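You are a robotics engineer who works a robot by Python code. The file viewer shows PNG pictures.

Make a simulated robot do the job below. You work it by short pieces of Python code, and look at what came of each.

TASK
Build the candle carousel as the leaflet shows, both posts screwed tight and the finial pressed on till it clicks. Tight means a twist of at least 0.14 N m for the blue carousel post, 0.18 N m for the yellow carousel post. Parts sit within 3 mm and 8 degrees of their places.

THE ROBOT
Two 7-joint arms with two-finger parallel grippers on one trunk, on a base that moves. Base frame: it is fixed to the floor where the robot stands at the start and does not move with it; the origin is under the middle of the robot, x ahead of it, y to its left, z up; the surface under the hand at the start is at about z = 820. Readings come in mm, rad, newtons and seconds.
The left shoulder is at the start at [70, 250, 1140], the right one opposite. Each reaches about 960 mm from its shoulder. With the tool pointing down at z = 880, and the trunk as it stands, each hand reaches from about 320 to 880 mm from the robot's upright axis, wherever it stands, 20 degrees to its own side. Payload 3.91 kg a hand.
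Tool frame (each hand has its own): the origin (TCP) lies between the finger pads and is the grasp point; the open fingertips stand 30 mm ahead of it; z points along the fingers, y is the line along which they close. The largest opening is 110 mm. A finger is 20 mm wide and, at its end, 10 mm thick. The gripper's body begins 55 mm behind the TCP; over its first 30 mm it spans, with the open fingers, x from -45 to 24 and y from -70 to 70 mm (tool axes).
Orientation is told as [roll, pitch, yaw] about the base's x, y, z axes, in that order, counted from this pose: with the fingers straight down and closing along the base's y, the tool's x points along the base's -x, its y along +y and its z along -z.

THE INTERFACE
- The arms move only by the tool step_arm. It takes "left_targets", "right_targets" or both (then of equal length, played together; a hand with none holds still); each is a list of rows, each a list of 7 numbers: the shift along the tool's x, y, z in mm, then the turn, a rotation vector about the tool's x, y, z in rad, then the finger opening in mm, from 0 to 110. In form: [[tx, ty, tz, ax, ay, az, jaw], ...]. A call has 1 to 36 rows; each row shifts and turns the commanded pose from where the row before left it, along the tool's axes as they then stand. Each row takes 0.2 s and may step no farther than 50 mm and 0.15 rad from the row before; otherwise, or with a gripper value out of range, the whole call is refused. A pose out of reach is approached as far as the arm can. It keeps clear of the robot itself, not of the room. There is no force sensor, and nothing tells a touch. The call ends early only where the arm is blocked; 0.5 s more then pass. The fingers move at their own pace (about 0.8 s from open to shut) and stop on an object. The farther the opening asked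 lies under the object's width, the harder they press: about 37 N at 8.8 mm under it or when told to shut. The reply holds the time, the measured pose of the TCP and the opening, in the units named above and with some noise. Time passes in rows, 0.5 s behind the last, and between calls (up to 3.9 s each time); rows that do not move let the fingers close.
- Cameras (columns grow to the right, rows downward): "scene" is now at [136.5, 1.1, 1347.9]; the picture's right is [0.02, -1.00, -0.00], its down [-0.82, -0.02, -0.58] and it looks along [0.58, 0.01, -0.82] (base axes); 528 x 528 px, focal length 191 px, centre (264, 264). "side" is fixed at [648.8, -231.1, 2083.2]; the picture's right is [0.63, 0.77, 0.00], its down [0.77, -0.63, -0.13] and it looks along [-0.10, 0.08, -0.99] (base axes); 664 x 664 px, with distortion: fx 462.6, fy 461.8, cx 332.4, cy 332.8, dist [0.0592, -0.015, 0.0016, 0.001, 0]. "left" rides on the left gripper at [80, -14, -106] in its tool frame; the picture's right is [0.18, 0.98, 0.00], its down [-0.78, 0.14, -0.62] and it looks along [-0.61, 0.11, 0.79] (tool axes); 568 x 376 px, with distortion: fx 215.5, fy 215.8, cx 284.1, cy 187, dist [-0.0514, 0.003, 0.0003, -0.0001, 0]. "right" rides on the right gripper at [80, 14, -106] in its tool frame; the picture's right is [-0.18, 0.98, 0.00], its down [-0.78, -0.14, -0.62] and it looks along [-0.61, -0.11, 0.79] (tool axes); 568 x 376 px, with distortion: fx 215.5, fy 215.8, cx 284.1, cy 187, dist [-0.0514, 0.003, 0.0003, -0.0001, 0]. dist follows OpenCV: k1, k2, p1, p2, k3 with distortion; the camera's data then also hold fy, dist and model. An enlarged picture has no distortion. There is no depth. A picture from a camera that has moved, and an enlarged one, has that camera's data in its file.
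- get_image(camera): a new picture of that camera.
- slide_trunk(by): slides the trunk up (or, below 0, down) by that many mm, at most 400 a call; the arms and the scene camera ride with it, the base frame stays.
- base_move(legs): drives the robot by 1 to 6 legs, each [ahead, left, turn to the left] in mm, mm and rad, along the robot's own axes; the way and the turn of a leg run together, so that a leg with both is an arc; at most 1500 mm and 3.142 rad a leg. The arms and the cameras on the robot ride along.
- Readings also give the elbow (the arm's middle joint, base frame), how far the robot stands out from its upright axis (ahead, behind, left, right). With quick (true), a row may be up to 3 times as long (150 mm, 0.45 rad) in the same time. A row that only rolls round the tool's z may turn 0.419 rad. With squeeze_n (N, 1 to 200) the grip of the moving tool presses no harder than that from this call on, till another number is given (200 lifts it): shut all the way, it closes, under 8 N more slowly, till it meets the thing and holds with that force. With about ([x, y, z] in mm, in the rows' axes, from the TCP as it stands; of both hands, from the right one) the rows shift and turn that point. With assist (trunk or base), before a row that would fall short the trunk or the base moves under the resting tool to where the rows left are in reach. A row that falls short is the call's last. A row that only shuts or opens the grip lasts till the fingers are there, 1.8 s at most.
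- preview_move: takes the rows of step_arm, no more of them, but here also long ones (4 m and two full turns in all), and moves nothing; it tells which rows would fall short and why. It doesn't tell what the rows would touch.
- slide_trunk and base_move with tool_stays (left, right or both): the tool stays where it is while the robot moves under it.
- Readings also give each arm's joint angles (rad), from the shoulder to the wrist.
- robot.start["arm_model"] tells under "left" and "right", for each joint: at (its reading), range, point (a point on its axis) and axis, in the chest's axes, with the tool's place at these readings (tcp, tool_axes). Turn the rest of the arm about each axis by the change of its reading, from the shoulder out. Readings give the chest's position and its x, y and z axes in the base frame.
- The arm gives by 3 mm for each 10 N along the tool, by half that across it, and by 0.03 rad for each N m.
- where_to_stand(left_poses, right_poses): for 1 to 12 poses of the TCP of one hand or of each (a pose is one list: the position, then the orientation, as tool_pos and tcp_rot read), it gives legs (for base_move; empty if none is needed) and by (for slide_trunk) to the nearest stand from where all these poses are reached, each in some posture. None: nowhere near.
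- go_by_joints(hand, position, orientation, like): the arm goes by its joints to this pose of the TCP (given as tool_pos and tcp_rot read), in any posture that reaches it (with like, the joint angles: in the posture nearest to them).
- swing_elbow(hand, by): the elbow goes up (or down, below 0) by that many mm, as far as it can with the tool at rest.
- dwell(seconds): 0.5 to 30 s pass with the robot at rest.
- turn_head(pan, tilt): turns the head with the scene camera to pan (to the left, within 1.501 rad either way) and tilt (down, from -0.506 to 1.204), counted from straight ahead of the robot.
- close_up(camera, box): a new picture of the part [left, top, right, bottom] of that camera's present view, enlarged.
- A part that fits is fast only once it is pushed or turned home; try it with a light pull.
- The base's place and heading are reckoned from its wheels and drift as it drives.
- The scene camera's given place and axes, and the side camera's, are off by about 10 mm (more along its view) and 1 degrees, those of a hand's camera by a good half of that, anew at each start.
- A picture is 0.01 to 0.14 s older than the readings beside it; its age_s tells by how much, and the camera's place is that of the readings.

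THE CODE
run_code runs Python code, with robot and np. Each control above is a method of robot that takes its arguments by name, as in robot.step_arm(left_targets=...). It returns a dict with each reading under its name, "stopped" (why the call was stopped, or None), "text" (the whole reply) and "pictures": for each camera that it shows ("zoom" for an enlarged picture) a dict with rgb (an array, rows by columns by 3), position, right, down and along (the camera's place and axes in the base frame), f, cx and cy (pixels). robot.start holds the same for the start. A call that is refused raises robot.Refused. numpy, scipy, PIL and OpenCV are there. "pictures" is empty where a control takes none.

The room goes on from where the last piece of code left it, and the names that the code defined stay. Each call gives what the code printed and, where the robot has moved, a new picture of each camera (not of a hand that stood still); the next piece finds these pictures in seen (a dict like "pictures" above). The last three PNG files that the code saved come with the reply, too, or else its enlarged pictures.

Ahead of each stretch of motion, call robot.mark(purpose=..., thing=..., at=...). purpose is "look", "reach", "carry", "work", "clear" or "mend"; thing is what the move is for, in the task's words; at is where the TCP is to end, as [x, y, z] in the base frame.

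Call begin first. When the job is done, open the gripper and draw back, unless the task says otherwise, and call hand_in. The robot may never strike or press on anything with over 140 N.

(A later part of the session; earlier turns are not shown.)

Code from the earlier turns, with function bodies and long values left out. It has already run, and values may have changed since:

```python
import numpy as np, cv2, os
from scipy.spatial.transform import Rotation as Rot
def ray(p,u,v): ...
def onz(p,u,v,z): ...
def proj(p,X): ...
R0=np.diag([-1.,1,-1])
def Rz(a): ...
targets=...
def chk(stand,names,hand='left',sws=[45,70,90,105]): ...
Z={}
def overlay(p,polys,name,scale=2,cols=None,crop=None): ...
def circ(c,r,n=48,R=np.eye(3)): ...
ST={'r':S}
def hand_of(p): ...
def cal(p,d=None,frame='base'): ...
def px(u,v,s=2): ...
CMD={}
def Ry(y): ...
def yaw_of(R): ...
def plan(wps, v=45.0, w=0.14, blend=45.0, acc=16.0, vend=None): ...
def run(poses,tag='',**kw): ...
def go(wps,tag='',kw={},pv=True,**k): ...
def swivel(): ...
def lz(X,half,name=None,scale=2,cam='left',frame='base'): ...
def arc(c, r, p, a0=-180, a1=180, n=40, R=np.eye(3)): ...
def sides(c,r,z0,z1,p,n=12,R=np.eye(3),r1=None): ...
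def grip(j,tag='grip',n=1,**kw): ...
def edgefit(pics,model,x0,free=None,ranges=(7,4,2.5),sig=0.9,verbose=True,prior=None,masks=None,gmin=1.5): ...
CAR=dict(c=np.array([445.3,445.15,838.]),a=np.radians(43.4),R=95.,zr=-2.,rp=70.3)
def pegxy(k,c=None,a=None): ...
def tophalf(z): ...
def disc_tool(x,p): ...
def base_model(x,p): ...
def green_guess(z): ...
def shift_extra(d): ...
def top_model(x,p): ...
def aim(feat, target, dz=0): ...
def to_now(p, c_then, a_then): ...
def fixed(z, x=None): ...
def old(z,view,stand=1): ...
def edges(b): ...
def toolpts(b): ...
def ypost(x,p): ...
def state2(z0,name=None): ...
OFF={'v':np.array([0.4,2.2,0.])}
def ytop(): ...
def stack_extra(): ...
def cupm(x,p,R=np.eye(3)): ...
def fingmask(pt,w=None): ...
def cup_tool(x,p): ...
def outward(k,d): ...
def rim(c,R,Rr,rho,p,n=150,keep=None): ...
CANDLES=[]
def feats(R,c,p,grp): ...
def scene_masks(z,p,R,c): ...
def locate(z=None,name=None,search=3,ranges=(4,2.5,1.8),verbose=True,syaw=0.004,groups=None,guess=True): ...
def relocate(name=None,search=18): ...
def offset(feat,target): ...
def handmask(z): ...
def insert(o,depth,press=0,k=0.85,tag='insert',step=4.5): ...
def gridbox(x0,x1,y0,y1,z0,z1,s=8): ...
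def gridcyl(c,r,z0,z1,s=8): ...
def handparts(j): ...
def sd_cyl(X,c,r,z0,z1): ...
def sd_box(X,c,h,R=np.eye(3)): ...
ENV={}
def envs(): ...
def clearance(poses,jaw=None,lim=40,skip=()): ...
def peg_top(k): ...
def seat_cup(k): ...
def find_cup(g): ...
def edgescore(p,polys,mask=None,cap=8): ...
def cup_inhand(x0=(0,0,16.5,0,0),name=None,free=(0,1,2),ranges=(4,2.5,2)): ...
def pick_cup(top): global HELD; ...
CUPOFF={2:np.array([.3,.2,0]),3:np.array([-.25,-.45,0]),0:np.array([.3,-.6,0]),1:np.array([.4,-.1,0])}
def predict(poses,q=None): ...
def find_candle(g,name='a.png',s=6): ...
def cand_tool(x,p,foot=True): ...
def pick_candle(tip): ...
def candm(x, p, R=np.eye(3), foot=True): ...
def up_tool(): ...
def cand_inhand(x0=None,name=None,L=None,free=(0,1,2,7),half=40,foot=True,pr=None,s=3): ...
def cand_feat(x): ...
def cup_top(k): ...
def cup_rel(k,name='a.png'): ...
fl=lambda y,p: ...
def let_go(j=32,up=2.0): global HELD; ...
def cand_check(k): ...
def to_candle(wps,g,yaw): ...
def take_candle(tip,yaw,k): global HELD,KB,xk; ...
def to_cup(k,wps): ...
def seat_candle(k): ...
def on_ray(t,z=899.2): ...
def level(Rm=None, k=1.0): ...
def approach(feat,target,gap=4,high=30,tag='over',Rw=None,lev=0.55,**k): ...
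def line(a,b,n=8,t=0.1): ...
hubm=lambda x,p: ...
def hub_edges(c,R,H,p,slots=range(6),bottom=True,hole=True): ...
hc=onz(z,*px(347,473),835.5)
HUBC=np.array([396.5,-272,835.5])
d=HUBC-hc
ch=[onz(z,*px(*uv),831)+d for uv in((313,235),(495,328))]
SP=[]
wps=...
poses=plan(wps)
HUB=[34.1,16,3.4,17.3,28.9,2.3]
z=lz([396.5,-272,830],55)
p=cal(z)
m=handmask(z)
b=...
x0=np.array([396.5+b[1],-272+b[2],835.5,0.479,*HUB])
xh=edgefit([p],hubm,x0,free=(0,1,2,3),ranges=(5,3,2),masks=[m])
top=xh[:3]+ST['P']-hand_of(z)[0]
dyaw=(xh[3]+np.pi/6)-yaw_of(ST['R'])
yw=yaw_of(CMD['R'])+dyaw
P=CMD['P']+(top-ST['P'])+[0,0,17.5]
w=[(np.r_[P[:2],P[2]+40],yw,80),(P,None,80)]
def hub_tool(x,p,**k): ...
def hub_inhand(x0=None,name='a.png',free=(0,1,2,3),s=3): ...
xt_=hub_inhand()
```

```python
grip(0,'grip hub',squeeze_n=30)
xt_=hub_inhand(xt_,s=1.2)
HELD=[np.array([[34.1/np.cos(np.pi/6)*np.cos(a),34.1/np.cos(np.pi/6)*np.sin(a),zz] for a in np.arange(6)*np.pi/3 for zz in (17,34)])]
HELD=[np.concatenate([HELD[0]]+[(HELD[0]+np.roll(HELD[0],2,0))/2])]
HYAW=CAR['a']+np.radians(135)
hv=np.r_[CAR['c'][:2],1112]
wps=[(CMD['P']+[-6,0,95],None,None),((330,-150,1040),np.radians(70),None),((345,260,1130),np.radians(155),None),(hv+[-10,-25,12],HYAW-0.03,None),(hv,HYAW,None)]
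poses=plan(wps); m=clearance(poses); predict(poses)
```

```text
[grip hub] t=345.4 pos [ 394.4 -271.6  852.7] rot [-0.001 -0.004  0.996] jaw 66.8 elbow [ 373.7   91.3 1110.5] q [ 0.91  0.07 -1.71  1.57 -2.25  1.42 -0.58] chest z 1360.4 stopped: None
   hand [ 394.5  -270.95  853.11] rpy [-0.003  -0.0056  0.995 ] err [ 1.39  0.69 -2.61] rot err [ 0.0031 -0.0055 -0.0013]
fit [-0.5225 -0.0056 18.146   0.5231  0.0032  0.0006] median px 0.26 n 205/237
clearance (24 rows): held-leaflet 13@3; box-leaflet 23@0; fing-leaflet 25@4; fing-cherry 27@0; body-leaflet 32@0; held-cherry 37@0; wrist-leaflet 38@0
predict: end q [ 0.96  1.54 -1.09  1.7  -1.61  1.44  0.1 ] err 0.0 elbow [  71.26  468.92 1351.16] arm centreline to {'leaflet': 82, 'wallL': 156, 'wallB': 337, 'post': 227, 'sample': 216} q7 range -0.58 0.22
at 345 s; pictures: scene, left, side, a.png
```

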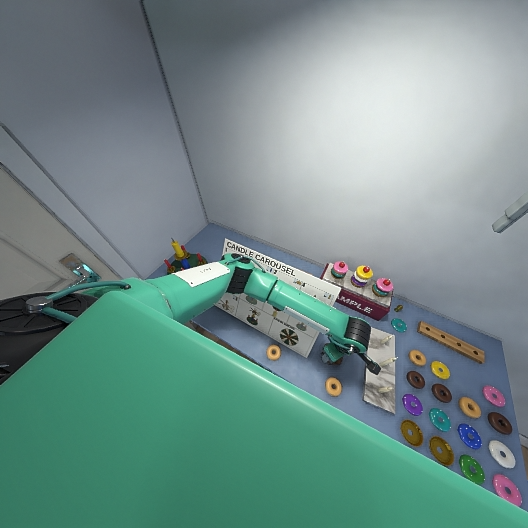

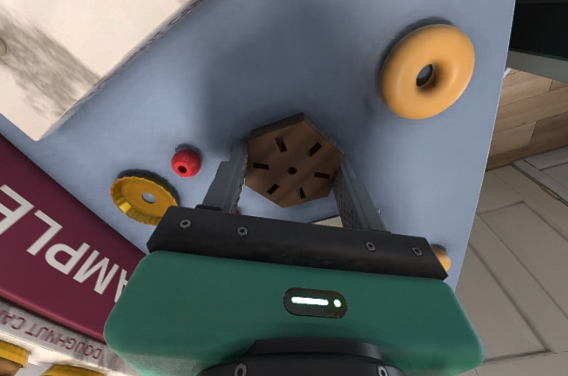

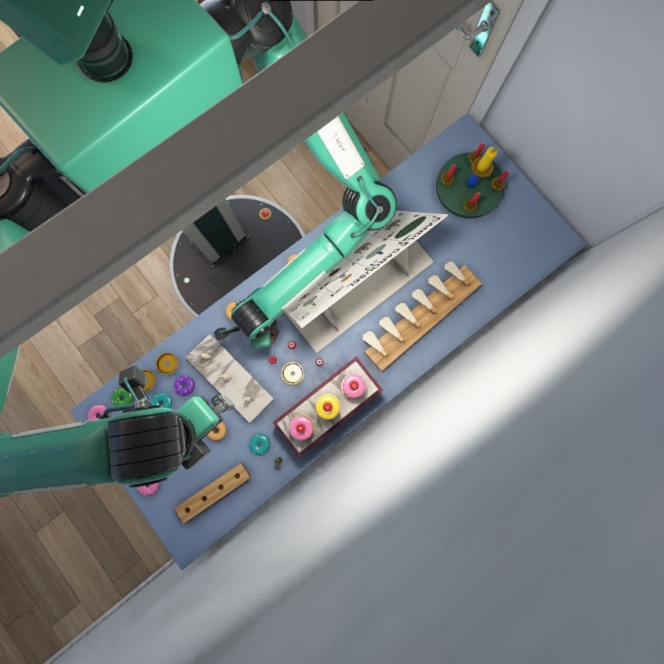

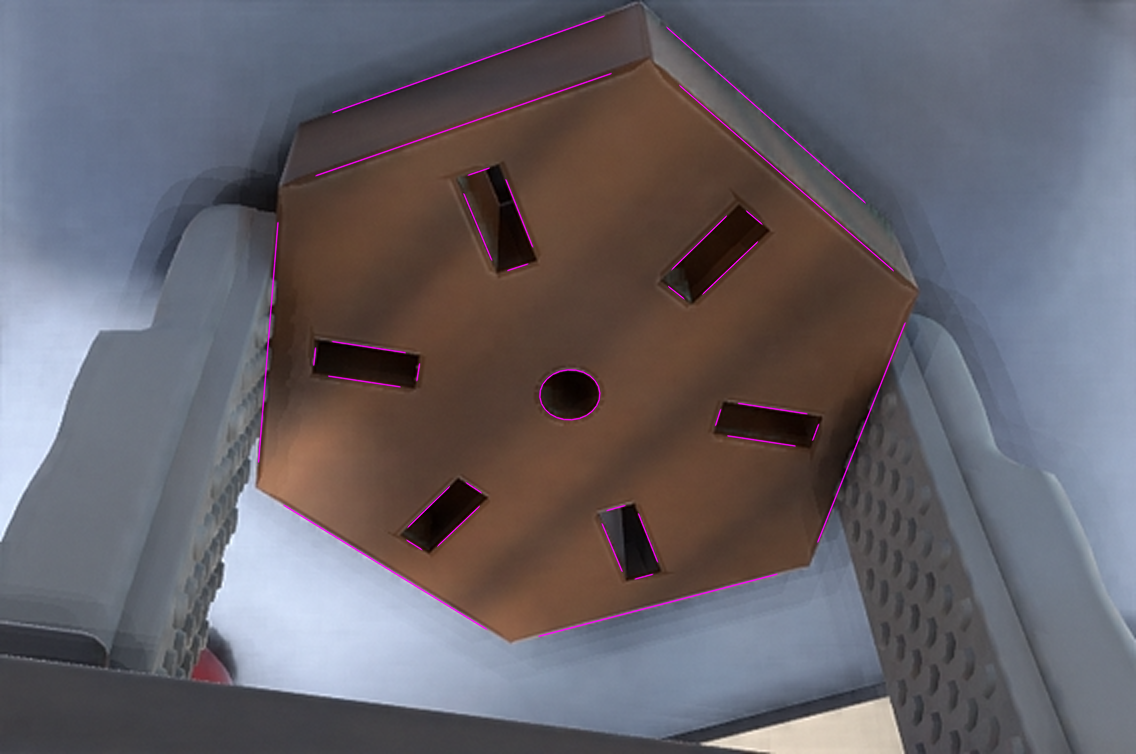

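```python
wps=[(CMD['P']+[-10,-2,135],None,None),((325,-150,1065),np.radians(72),None),((345,260,1130),np.radians(155),None),(hv+[-10,-25,12],HYAW-0.03,None),(hv,HYAW,None)]
poses=plan(wps); m=clearance(poses); predict(poses)
assert m>20
robot.mark(purpose='carry',thing='hub',at=[float(CAR['c'][0]),float(CAR['c'][1]),1046.])
go(wps,'hover pin'); OFF['v']=np.zeros(3); locate(name='b.png',search=6)
xt_=hub_inhand(xt_,s=1.2,free=(0,1,2,3,4,5))
zs_=lz(np.r_[CAR['c'][:2],1050],60,'c.png',cam='scene')
```

```text
clearance (24 rows): box-leaflet 23@0; fing-cherry 27@0; held-leaflet 28@4; body-leaflet 33@0; fing-leaflet 34@0; held-cherry 37@0; wrist-leaflet 38@0
predict: end q [ 0.92  1.54 -1.06  1.7  -1.61  1.44  0.1 ] err 0.0 elbow [  71.2   468.91 1350.66] arm centreline to {'leaflet': 82, 'wallL': 156, 'wallB': 337, 'post': 227, 'sample': 216} q7 range -0.58 0.22
[hover pin] t=350.7 pos [ 439.4  446.1 1109.4] rot [-0.006  0.006  3.121] jaw 66.8 elbow [  67.8  472.4 1354.1] q [ 1.04  1.54 -1.19  1.71 -1.61  1.42  0.1 ] chest z 1361.0 stopped: None
   hand [ 437.1   447.89 1109.03] rpy [-0.0066  0.0047  3.1166] err [-0.65  3.73 -2.97] rot err [ 0.0065 -0.0049 -0.0002]
  true hand [ 439.04  446.86 1108.29]  minus cmd [ 1.29  2.7  -3.71] rot-cmd [ 0.0061 -0.0042  0.003 ] | fit z 838.74 tilt 0.0004 -0.0007
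fit [-0.3617 -0.067  17.84    0.5265 -0.0031  0.0107] median px 0.24 n 208/237
at 351 s; pictures: scene, left, side, b.png, a.png, c.png
```

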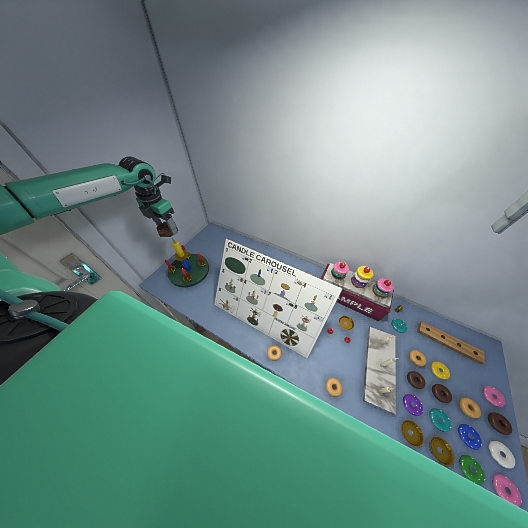

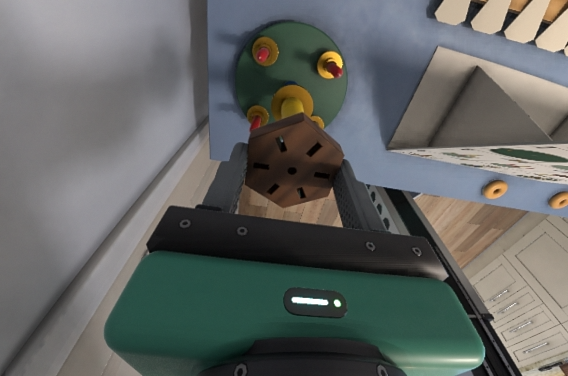

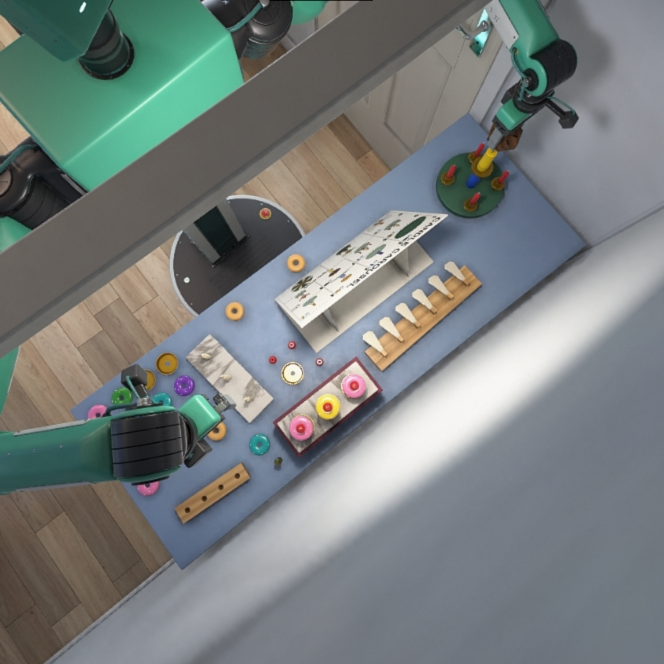

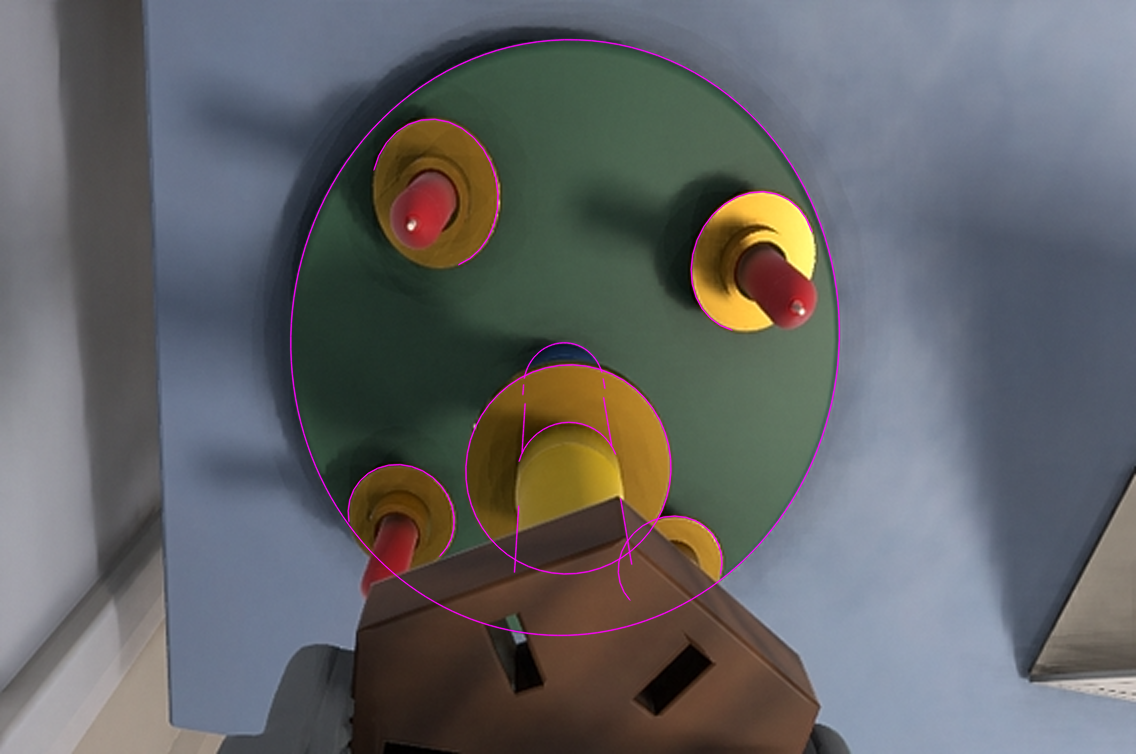

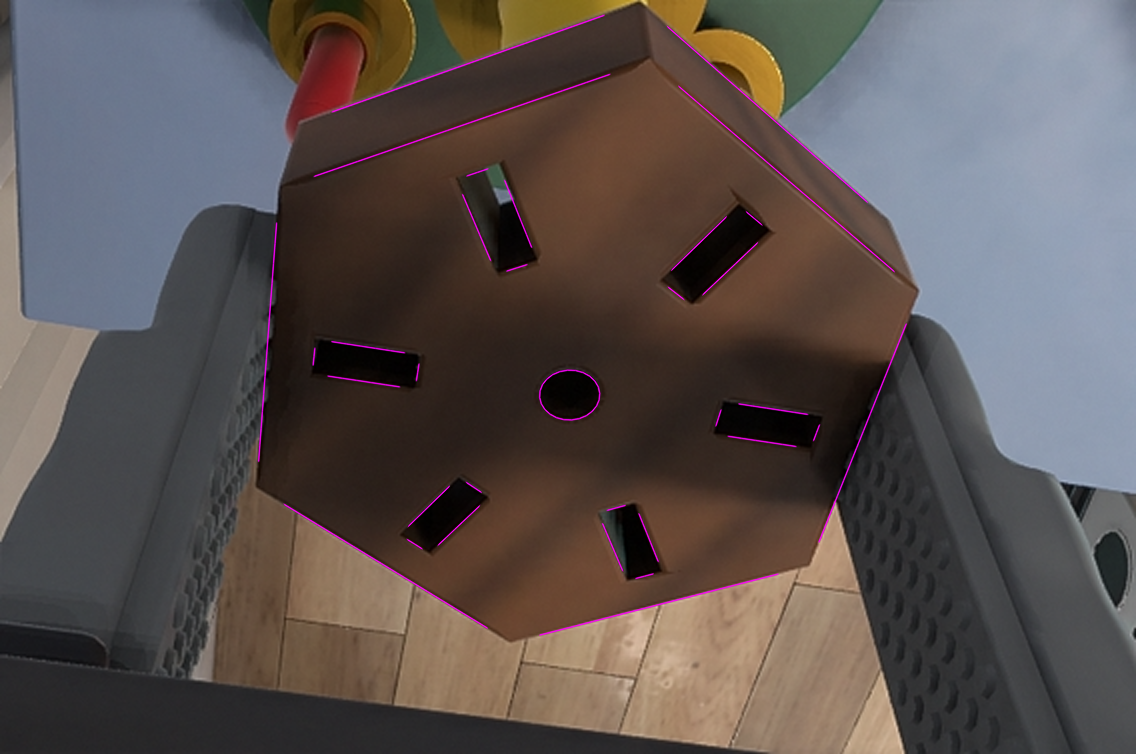

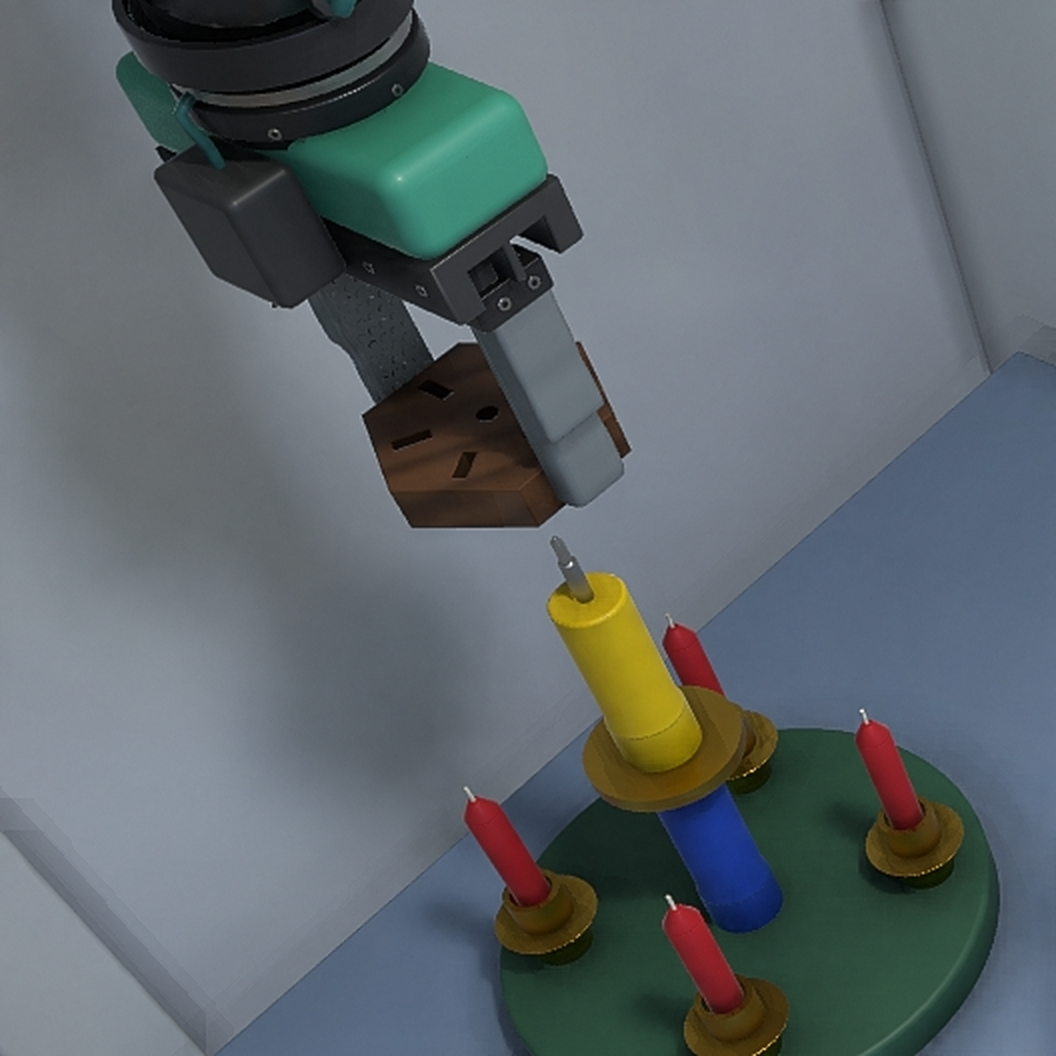

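```python
def moved_cam(z,d):
    # picture whose pose is changed by d (shift, small turn about the carousel's middle)
    q=dict(z); o=np.r_[CAR['c'][:2],950]; Rm=Rot.from_rotvec(d[3:6]).as_matrix()
    q['position']=o+Rm@(np.array(z['position'])-o)+d[:3]
    for k in('right','down','along'): q[k]=Rm@np.array(z[k])
    return q
def scene_feats(p,top=True):
    c=CAR['c']; out=[arc(c-[0,0,CAR['zr']],CAR['R'],p,-180,180,90)[np.r_[8:33]],arc(c-[0,0,CAR['zr']],CAR['R'],p,-180,180,90)[np.r_[62:84]],arc(c,13.97,p,-75,75,20),*sides(c,13.03,24,62,p,12),*sides(c,13.03,125,160,p,12),arc(c+[0,0,97.9],28.1,p,-120,120,30),arc(c+[0,0,97.9],13.97,p,-70,70,16)]
    for k in CANDLES:
        q=pegxy(k)+CUPOFF[k]; out+=[arc(q+[0,0,18.85],19.02,p,-110,110,16),*sides(q,6.5,40,78,p,10)]
    return out
def scenefix(z,d0=None,name=None,search=True,extra=None):
    o=np.r_[CAR['c'][:2],950]; z=dict(z); z['position']=np.array(z['position'],float)
    def mod(d,p):
        q=moved_cam(z,d); Rm=Rot.from_rotvec(d[3:6]).as_matrix()
        return [o+(P-o-d[:3])@Rm for P in scene_feats(q)+([] if extra is None else extra(q))]
    d=np.zeros(6) if d0 is None else np.array(d0); r,dn=np.array(z['right']),np.array(z['down'])
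    if search:
        s=20 if d0 is None else 4; st=1.2 if d0 is None else .6
        b=max((edgescore(z,mod(d+np.r_[a*r+c*dn,0,0,0],z)),a,c) for a in np.arange(-s,s+.1,st) for c in np.arange(-s,s+.1,st)); d=d+np.r_[b[1]*r+b[2]*dn,0,0,0]
    d=edgefit([z],mod,d,ranges=(5,3,2,1.5),prior=lambda d:0.3*d/np.array([20,20,20,.02,.02,.02]))
    q=moved_cam(z,d)
    if name: overlay(q,scene_feats(q),name)
    return q,d
zs_=lz(np.r_[CAR['c'][:2],950],60,cam='scene')
q,SD=scenefix(zs_,name='b.png')
c=CAR['c']
pinm=lambda x,p:[circ([x[0],x[1],x[2]],12.0,40),*sides([x[0],x[1],0],3,x[2]+7,x[3]-1.5,p,8),*sides([x[0],x[1],0],x[5],x[3]+1.5,x[4]-3.5,p,6),*sides([x[0],x[1],0],13.03,985,x[2]-3,p,8)]
x=edgefit([q],pinm,[c[0],c[1],1012,1029,1040,2.2],free=(2,5),ranges=(4,2.5,2))
hp=hub_edges(ST['Th']+ST['Rt']@xt_[:3],ST['Rt']@R0@Rz(xt_[3]),HUB,q)
u,v=proj(q,[c[0],c[1],1050])[0]
overlay(q,pinm(x,q)+hp+[np.array([[c[0],c[1],h]]) for h in (1029,1040)],'a.png',scale=5,crop=(int(u*5-500),int(v*5-520),int(u*5+500),int(v*5+480)))
```

```text
fit [-2.4867  3.0228 -8.2443  0.0051  0.0007  0.0011] median px 0.25 n 303/305
fit [ 437.7503  444.1612 1010.7763 1029.     1040.        1.9346] median px 0.25 n 84/85
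at 351 s; pictures: b.png, a.png
```

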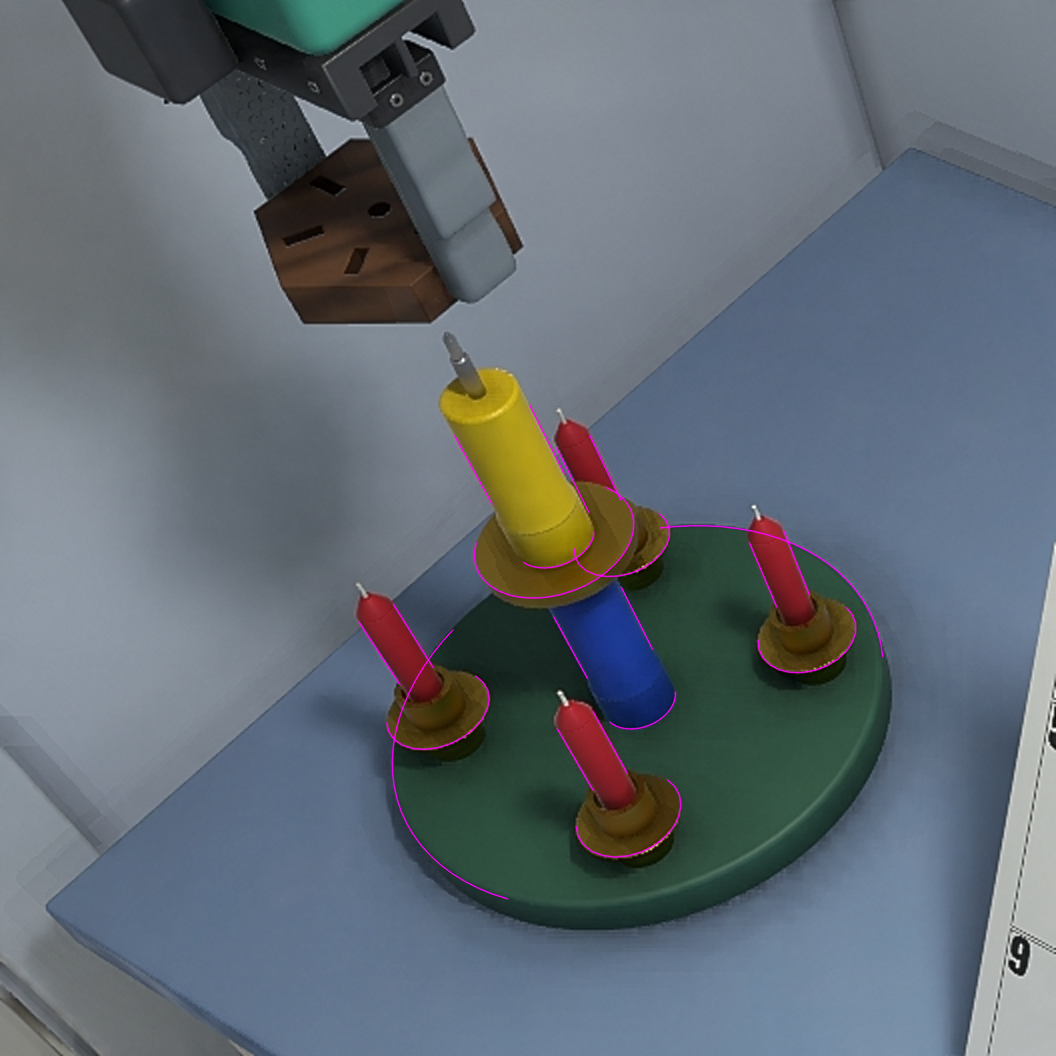

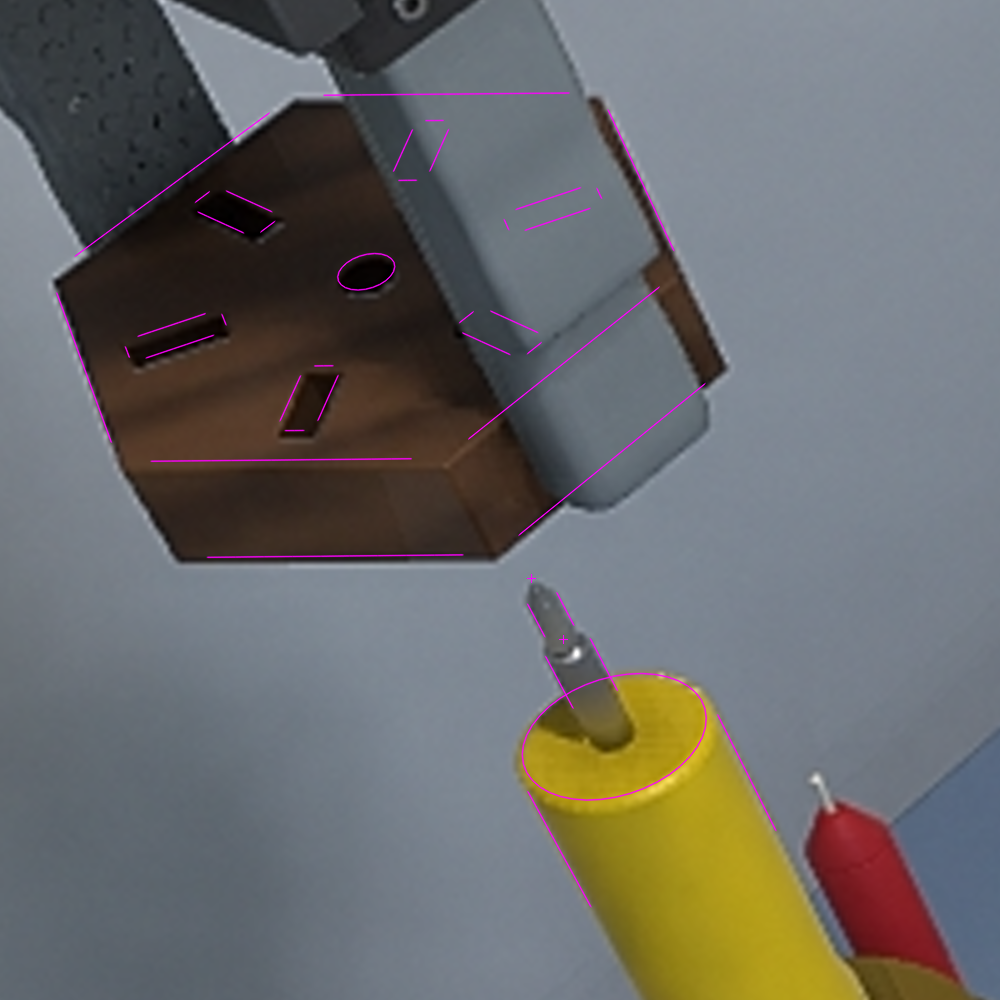

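```python
HBt=np.array([-0.45,-0.03,34.0]); PINTOP=1039.3; POSTTOP=1011.0
def pin(z): return np.r_[CAR['c'][:2],z]
approach(HBt,pin(PINTOP),gap=4,high=18); locate(name='b.png'); o=offset(HBt,pin(PINTOP))
if np.hypot(*o[:2])<2.5 and 1<o[2]<8:
    insert(o,PINTOP-POSTTOP,press=3,step=5); locate(name='b.png'); offset(HBt,pin(POSTTOP))
    x=hub_inhand(xt_,s=0)
    zs_=lz(np.r_[CAR['c'][:2],950],60,'c.png',cam='scene')
```

```text
[over] t=352.3 pos [ 436.9  440.  1077.5] rot [0.001 0.001 3.118] jaw 66.8 elbow [  72.6  471.3 1348.3] q [ 0.99  1.53 -1.21  1.71 -1.62  1.35  0.12] chest z 1361.0 stopped: None
   hand [ 436.42  442.75 1079.2 ] rpy [0.0034 0.0006 3.1165] err [-0.49  1.33 -1.81] rot err [-0.0034 -0.0005 -0.0003]
  true hand [ 436.32  441.49 1078.65]  minus cmd [-0.59  0.07 -2.36] rot-cmd [-0.0025 -0.0002  0.0025] | fit z 838.55 tilt -0.0010 -0.0003
  feature minus target [-1.87 -2.72  5.35]
at 352 s; pictures: scene, left, side, b.png
```

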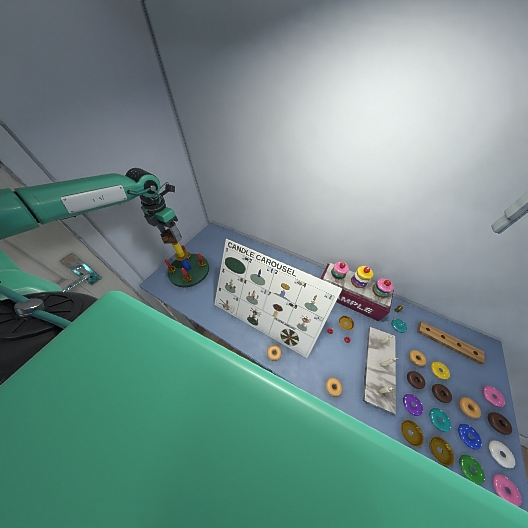

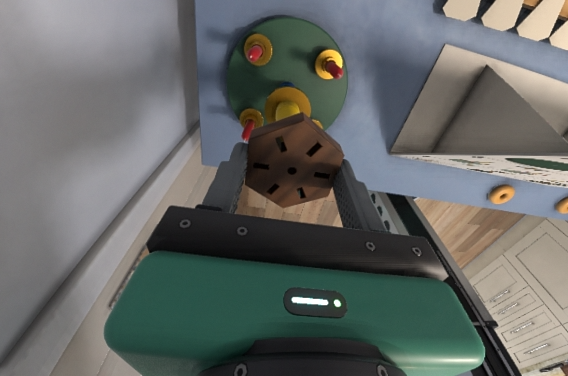

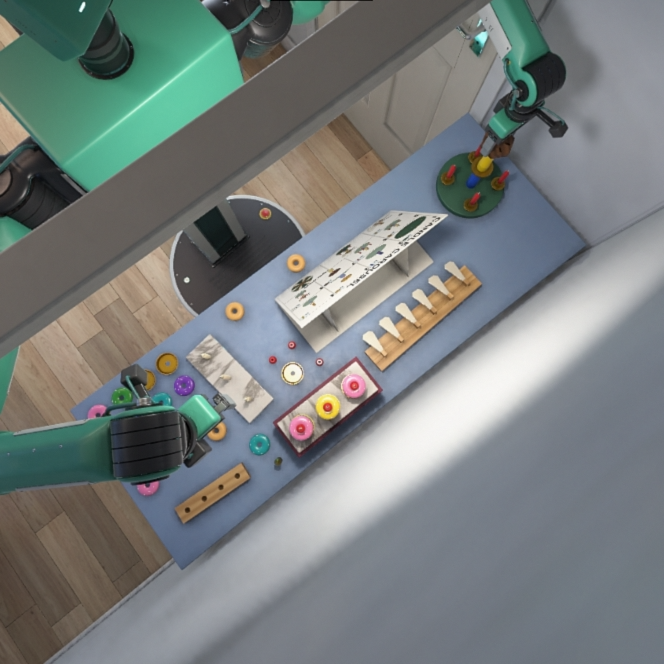

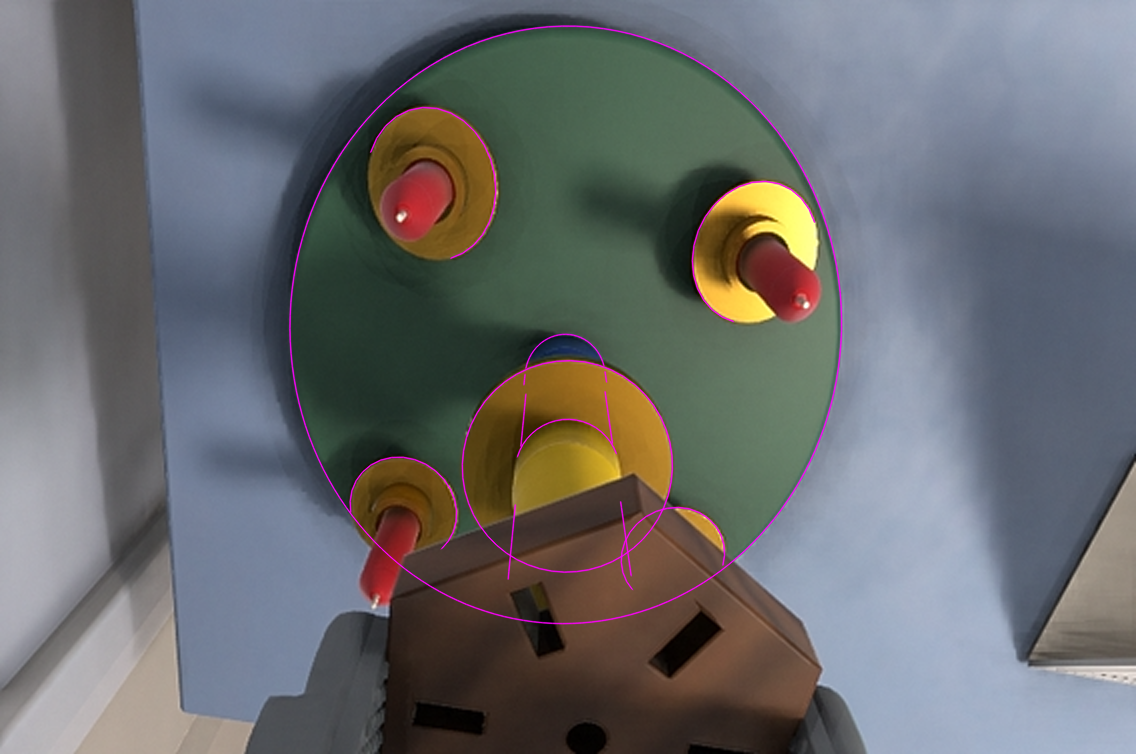

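```python
run([(CMD['P']-np.r_[0.9*o[:2],2.5],CMD['R'],0)],'centre'); locate(); o=offset(HBt,pin(PINTOP))
if np.hypot(*o[:2])<1.8 and 0<o[2]<8:
    insert(o,PINTOP-POSTTOP,press=3,step=5); locate(name='b.png'); offset(HBt,pin(POSTTOP))
    x=hub_inhand(xt_,s=0)
    zs_=lz(np.r_[CAR['c'][:2],950],60,'c.png',cam='scene')
```

```text
[centre] t=352.9 pos [ 438.4  443.7 1076.8] rot [0.003 0.001 3.12 ] jaw 66.8 elbow [  76.1  470.3 1348.4] q [ 0.99  1.53 -1.21  1.7  -1.62  1.35  0.11] chest z 1361.0 stopped: None
   hand [ 437.93  445.12 1078.22] rpy [0.0045 0.0006 3.1167] err [-0.67  1.26 -0.29] rot err [-0.0045 -0.0005 -0.0001]
  true hand [ 438.24  444.74 1077.03]  minus cmd [-0.36  0.88 -1.48] rot-cmd [-0.0038 -0.0002  0.0043] | fit z 839.19 tilt -0.0007 -0.0003
  feature minus target [0.04 0.49 3.73]
[insert] t=355.1 pos [ 437.2  443.3 1046.1] rot [-0.001  0.003  3.12 ] jaw 66.8 elbow [  78.1  470.3 1341.4] q [ 0.95  1.51 -1.24  1.68 -1.64  1.28  0.11] chest z 1362.7 stopped: None
   hand [ 437.62  443.67 1045.47] rpy [0.0007 0.003  3.1184] err [-0.94  0.22  1.99] rot err [-0.0008 -0.003   0.0016]
  true hand [ 437.2   443.88 1045.25]  minus cmd [-1.35  0.43  1.77] rot-cmd [-0.0011 -0.0025  0.005 ] | fit z 838.22 tilt 0.0003 -0.0005
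  feature minus target [-0.91 -0.28  0.25]
fit [-0.4562 -0.0641 17.9434  0.5265 -0.0031  0.0107] median px 0.26 n 208/237
at 355 s; pictures: scene, left, side, b.png, a.png, c.png
```

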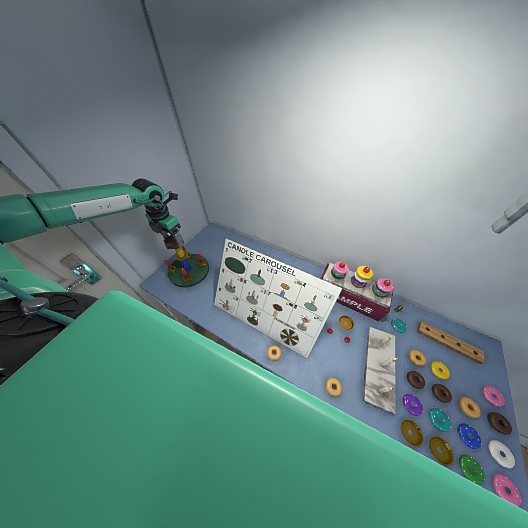

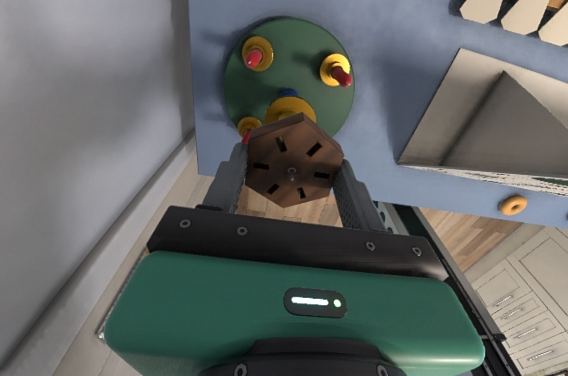

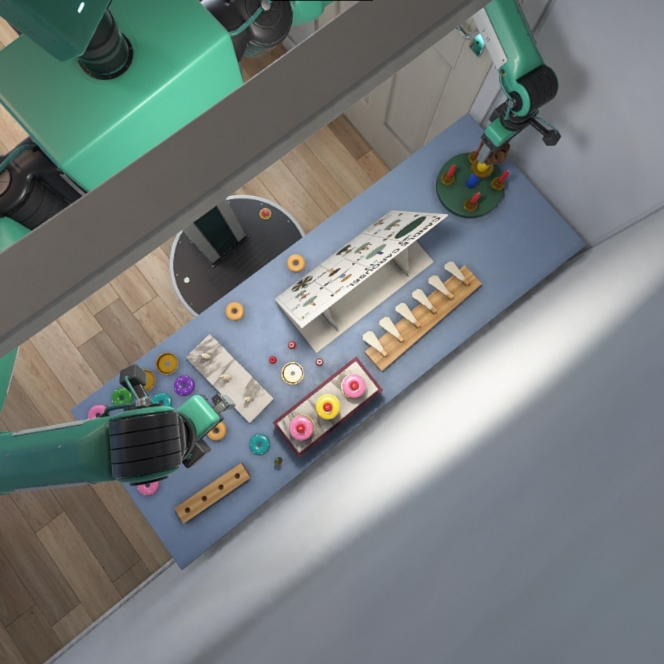

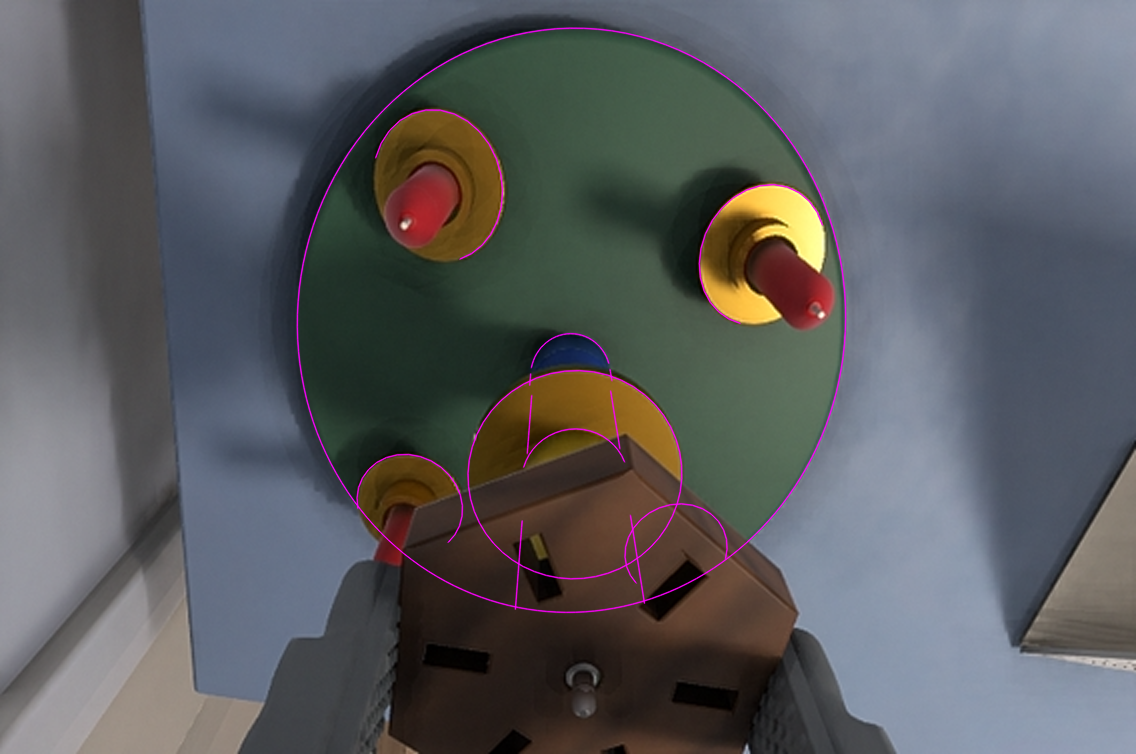

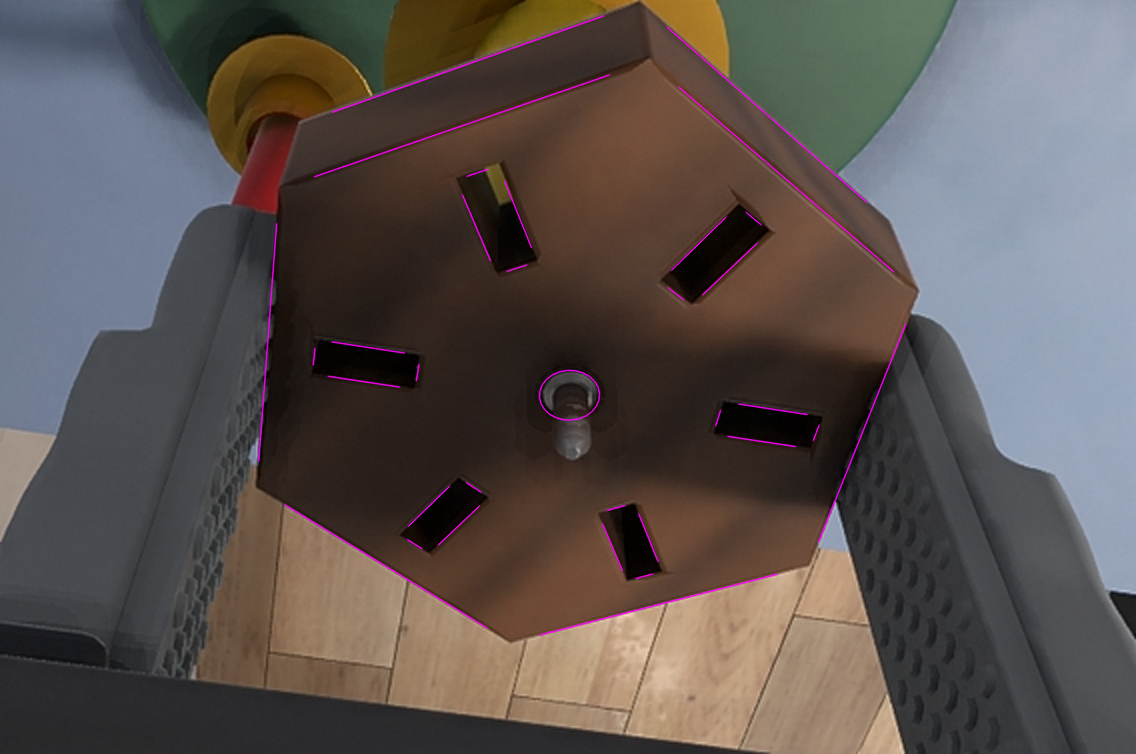

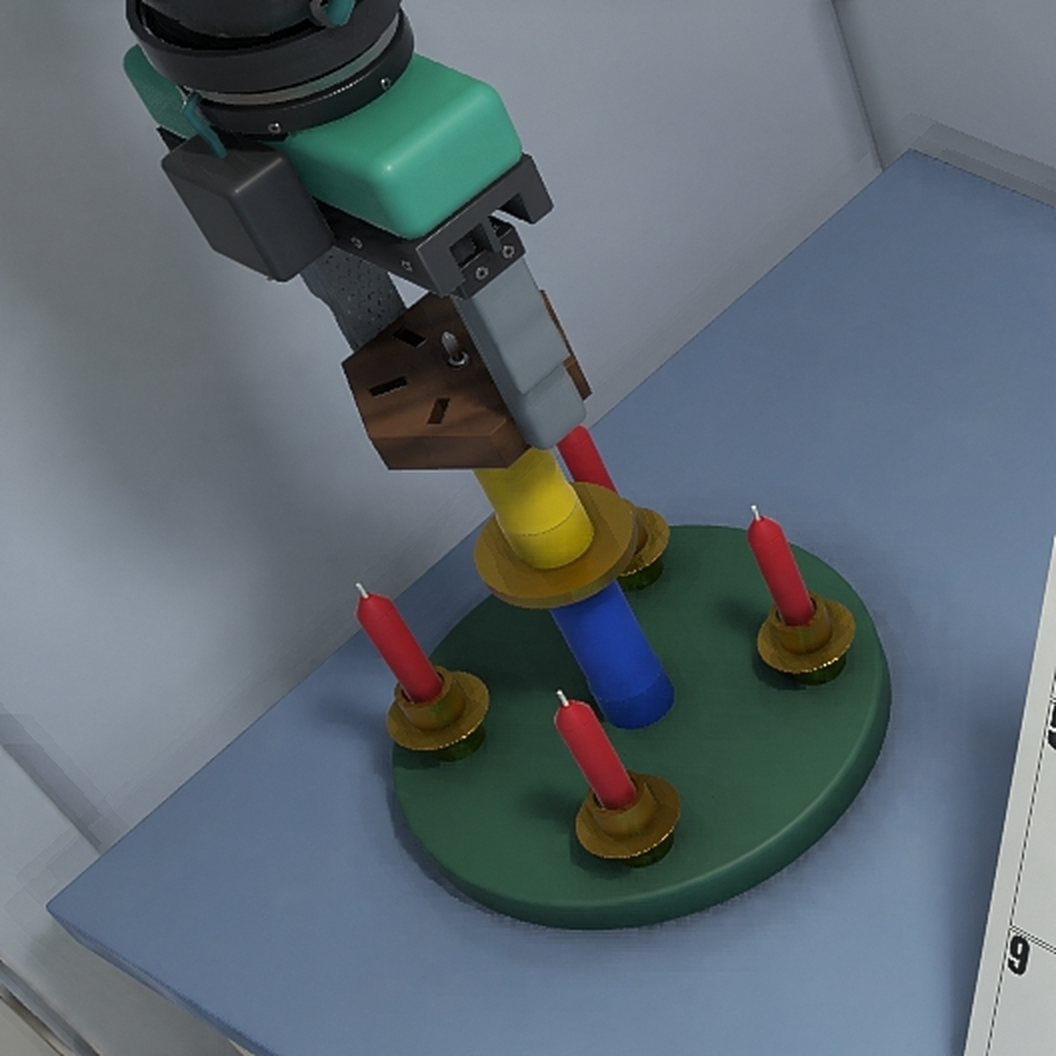

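```python
Z['pin_t']=lz([0,0,12],12,'c.png',frame='tool')
let_go(82,2.0); locate(); x=hub_inhand(xt_,s=2.4)
hcen=ST['Th']+ST['Rt']@x[:3]; Rh_=ST['Rt']@R0@Rz(x[3]); HA=np.mod(np.arctan2(Rh_[1,0],Rh_[0,0]),np.pi/3)
print('hub top',hcen-pin(0),'slot angle %.2f'%np.degrees(HA),'rel. to pegs %.2f'%np.degrees(HA-CAR['a']))
for i,yy in enumerate((-57,3,63,123,183,243)): targets['b%d'%i]=(648+i*1.5,yy,872)
targets['top']=(438,444,1060); targets['topHi']=(438,444,1160)
for st_ in((-2,-185,2.5,222),(80,-165,5,222),(80,-165,15,222),(80,-165,5,280)):
    chk(st_,['b0','b2','b4','b5','top'],sws=[30,50,70,90])
```

```text
[open] t=356.4 pos [ 439.3  443.3 1043.9] rot [0.001 0.001 3.12 ] jaw 82.1 elbow [  80.5  469.7 1338.6] q [ 0.94  1.5  -1.24  1.68 -1.64  1.28  0.11] chest z 1362.0 stopped: None
   hand [ 437.06  445.15 1043.5 ] rpy [0.0026 0.0017 3.1175] err [-1.5   1.7  -1.98] rot err [-0.0027 -0.0016  0.0006]
  true hand [ 437.85  444.01 1042.65]  minus cmd [-0.71  0.56 -2.83] rot-cmd [-0.0027 -0.0013  0.0053] | fit z 838.85 tilt 0.0001 -0.0004
fit [-0.7133 -0.1495 15.0545  0.5284 -0.0031  0.0107] median px 0.27 n 237/237
hub top [  -0.6    -0.03 1027.6 ] slot angle 29.16 rel. to pegs -14.42
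stand (-2, -185, 2.5, 222) shoulder [  57.61   68.34 1362.5 ]
  b0 D=674 30:(1.5,-0.02,j6 0.7,cl 102,Ey 78 Ez 1349) 50:(1.4,0.11,j6 0.8,cl 93,Ey 131 Ez 1312) 70:(1.3,0.21,j6 1.0,cl 75,Ey 168 Ez 1261) 90:(1.2,0.26,j6 1.2,cl 46,Ey 185 Ez 1204)
  b2 D=665 30:(1.6,0.19,j6 0.7,cl 101,Ey 162 Ez 1354) 50:(1.4,0.33,j6 0.8,cl 89,Ey 214 Ez 1316) 70:(1.3,0.42,j6 1.0,cl 68,Ey 248 Ez 1263) 90:(1.1,0.46,j6 1.2,cl 39,Ey 260 Ez 1204)
  b4 D=677 30:(1.5,0.38,j6 0.7,cl 95,Ey 232 Ez 1347) 50:(1.4,0.50,j6 0.8,cl 81,Ey 276 Ez 1310) 70:(1.3,0.59,j6 1.0,cl 59,Ey 303 Ez 1261) 90:(1.1,0.61,j6 1.2,cl 35,Ey 308 Ez 1204)
  b5 D=691 30:(1.5,0.45,j6 0.7,cl 93,Ey 259 Ez 1337) 50:(1.4,0.57,j6 0.9,cl 84,Ey 298 Ez 1303) 70:(1.2,0.64,j6 1.0,cl 73,Ey 320 Ez 1257) 90:(1.1,0.65,j6 1.2,cl 59,Ey 323 Ez 1204)
  top D=546 30:(2.4,0.95,j6 0.7,cl 280,Ey 401 Ez 1532) 50:(2.4,1.19,j6 0.9,cl 280,Ey 444 Ez 1472) 70:(2.1,1.41,j6 1.2,cl 280,Ey 465 Ez 1392) 90:(0.5,1.40,j6 1.4,cl 280,Ey 463 Ez 1301)
stand (80, -165, 5, 222) shoulder [ 128.5   90.7 1362.5]
  b0 D=618 30:(1.6,-0.07,j6 0.6,cl 122,Ey 96 Ez 1377) 50:(1.5,0.09,j6 0.8,cl 115,Ey 162 Ez 1332) 70:(1.3,0.22,j6 1.0,cl 98,Ey 209 Ez 1271) 90:(1.1,0.29,j6 1.2,cl 63,Ey 233 Ez 1203)
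  b2 D=603 30:(1.6,0.16,j6 0.5,cl 121,Ey 190 Ez 1382) 50:(1.5,0.34,j6 0.7,cl 110,Ey 255 Ez 1336) 70:(1.3,0.46,j6 1.0,cl 87,Ey 298 Ez 1273) 90:(1.1,0.52,j6 1.2,cl 49,Ey 315 Ez 1202)
  b4 D=612 30:(1.6,0.38,j6 0.5,cl 115,Ey 272 Ez 1379) 50:(1.5,0.55,j6 0.7,cl 99,Ey 328 Ez 1334) 70:(1.3,0.66,j6 1.0,cl 78,Ey 363 Ez 1272) 90:(1.0,0.70,j6 1.2,cl 53,Ey 370 Ez 1202)
  b5 D=625 30:(1.6,0.48,j6 0.6,cl 116,Ey 305 Ez 1374) 50:(1.5,0.64,j6 0.8,cl 107,Ey 356 Ez 1330) 70:(1.3,0.74,j6 1.0,cl 96,Ey 384 Ez 1270) 90:(1.0,0.76,j6 1.2,cl 82,Ey 387 Ez 1203)
  top D=482 30:(2.6,0.96,j6 0.6,cl 280,Ey 429 Ez 1553) 50:(2.7,1.22,j6 0.9,cl 280,Ey 470 Ez 1488) 70:(2.9,1.47,j6 1.2,cl 280,Ey 488 Ez 1400) 90:(-0.3,1.41,j6 1.4,cl 280,Ey 482 Ez 1300)
stand (80, -165, 15, 222) shoulder [  83.36   95.24 1362.5 ]
  b0 D=657 30:(1.6,-0.27,j6 0.6,cl 110,Ey 91 Ez 1359) 50:(1.5,-0.13,j6 0.8,cl 102,Ey 148 Ez 1319) 70:(1.3,-0.02,j6 1.0,cl 84,Ey 189 Ez 1265) 90:(1.2,0.05,j6 1.2,cl 54,Ey 209 Ez 1204)
  b2 D=643 30:(1.6,-0.05,j6 0.6,cl 110,Ey 179 Ez 1366) 50:(1.5,0.10,j6 0.8,cl 98,Ey 237 Ez 1324) 70:(1.3,0.21,j6 1.0,cl 76,Ey 275 Ez 1268) 90:(1.1,0.27,j6 1.2,cl 44,Ey 290 Ez 1203)
  b4 D=650 30:(1.6,0.15,j6 0.6,cl 104,Ey 256 Ez 1362) 50:(1.5,0.30,j6 0.8,cl 89,Ey 307 Ez 1321) 70:(1.3,0.40,j6 1.0,cl 68,Ey 338 Ez 1266) 90:(1.1,0.44,j6 1.2,cl 45,Ey 345 Ez 1204)
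  b5 D=662 30:(1.6,0.24,j6 0.7,cl 105,Ey 287 Ez 1356) 50:(1.4,0.38,j6 0.8,cl 97,Ey 333 Ez 1316) 70:(1.3,0.47,j6 1.0,cl 86,Ey 359 Ez 1264) 90:(1.1,0.51,j6 1.2,cl 73,Ey 363 Ez 1204)
  top D=509 30:(2.3,0.80,j6 0.6,cl 280,Ey 426 Ez 1545) 50:(2.2,1.04,j6 0.9,cl 280,Ey 471 Ez 1482) 70:(1.9,1.25,j6 1.2,cl 280,Ey 493 Ez 1397) 90:(1.0,1.29,j6 1.4,cl 280,Ey 490 Ez 1301)
stand (80, -165, 5, 280) shoulder [ 128.5   90.7 1420.5]
  b0 D=648 30:(1.5,-0.10,j6 0.5,cl 122,Ey 85 Ez 1381) 50:(1.4,0.05,j6 0.7,cl 116,Ey 146 Ez 1343) 70:(1.2,0.17,j6 0.9,cl 101,Ey 190 Ez 1290) 90:(1.1,0.24,j6 1.1,cl 72,Ey 213 Ez 1231)
  b2 D=634 30:(1.5,0.14,j6 0.5,cl 122,Ey 179 Ez 1387) 50:(1.4,0.29,j6 0.7,cl 111,Ey 239 Ez 1347) 70:(1.2,0.41,j6 0.9,cl 91,Ey 279 Ez 1292) 90:(1.0,0.46,j6 1.1,cl 60,Ey 294 Ez 1230)
  b4 D=642 30:(1.5,0.35,j6 0.5,cl 116,Ey 261 Ez 1384) 50:(1.4,0.50,j6 0.7,cl 102,Ey 313 Ez 1344) 70:(1.2,0.60,j6 0.9,cl 81,Ey 343 Ez 1291) 90:(0.9,0.63,j6 1.1,cl 56,Ey 348 Ez 1231)
  b5 D=655 30:(1.5,0.45,j6 0.5,cl 117,Ey 295 Ez 1378) 50:(1.3,0.59,j6 0.7,cl 108,Ey 340 Ez 1340) 70:(1.1,0.67,j6 0.9,cl 95,Ey 364 Ez 1289) 90:(0.9,0.69,j6 1.1,cl 80,Ey 365 Ez 1231)
  top D=499 30:(2.4,1.03,j6 0.5,cl 280,Ey 445 Ez 1565) 50:(2.4,1.28,j6 0.8,cl 280,Ey 479 Ez 1504) 70:(1.6,1.52,j6 1.1,cl 280,Ey 490 Ez 1421) 90:(-0.2,1.33,j6 1.4,cl 280,Ey 476 Ez 1327)
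at 356 s; pictures: scene, left, side, c.png, a.png
```

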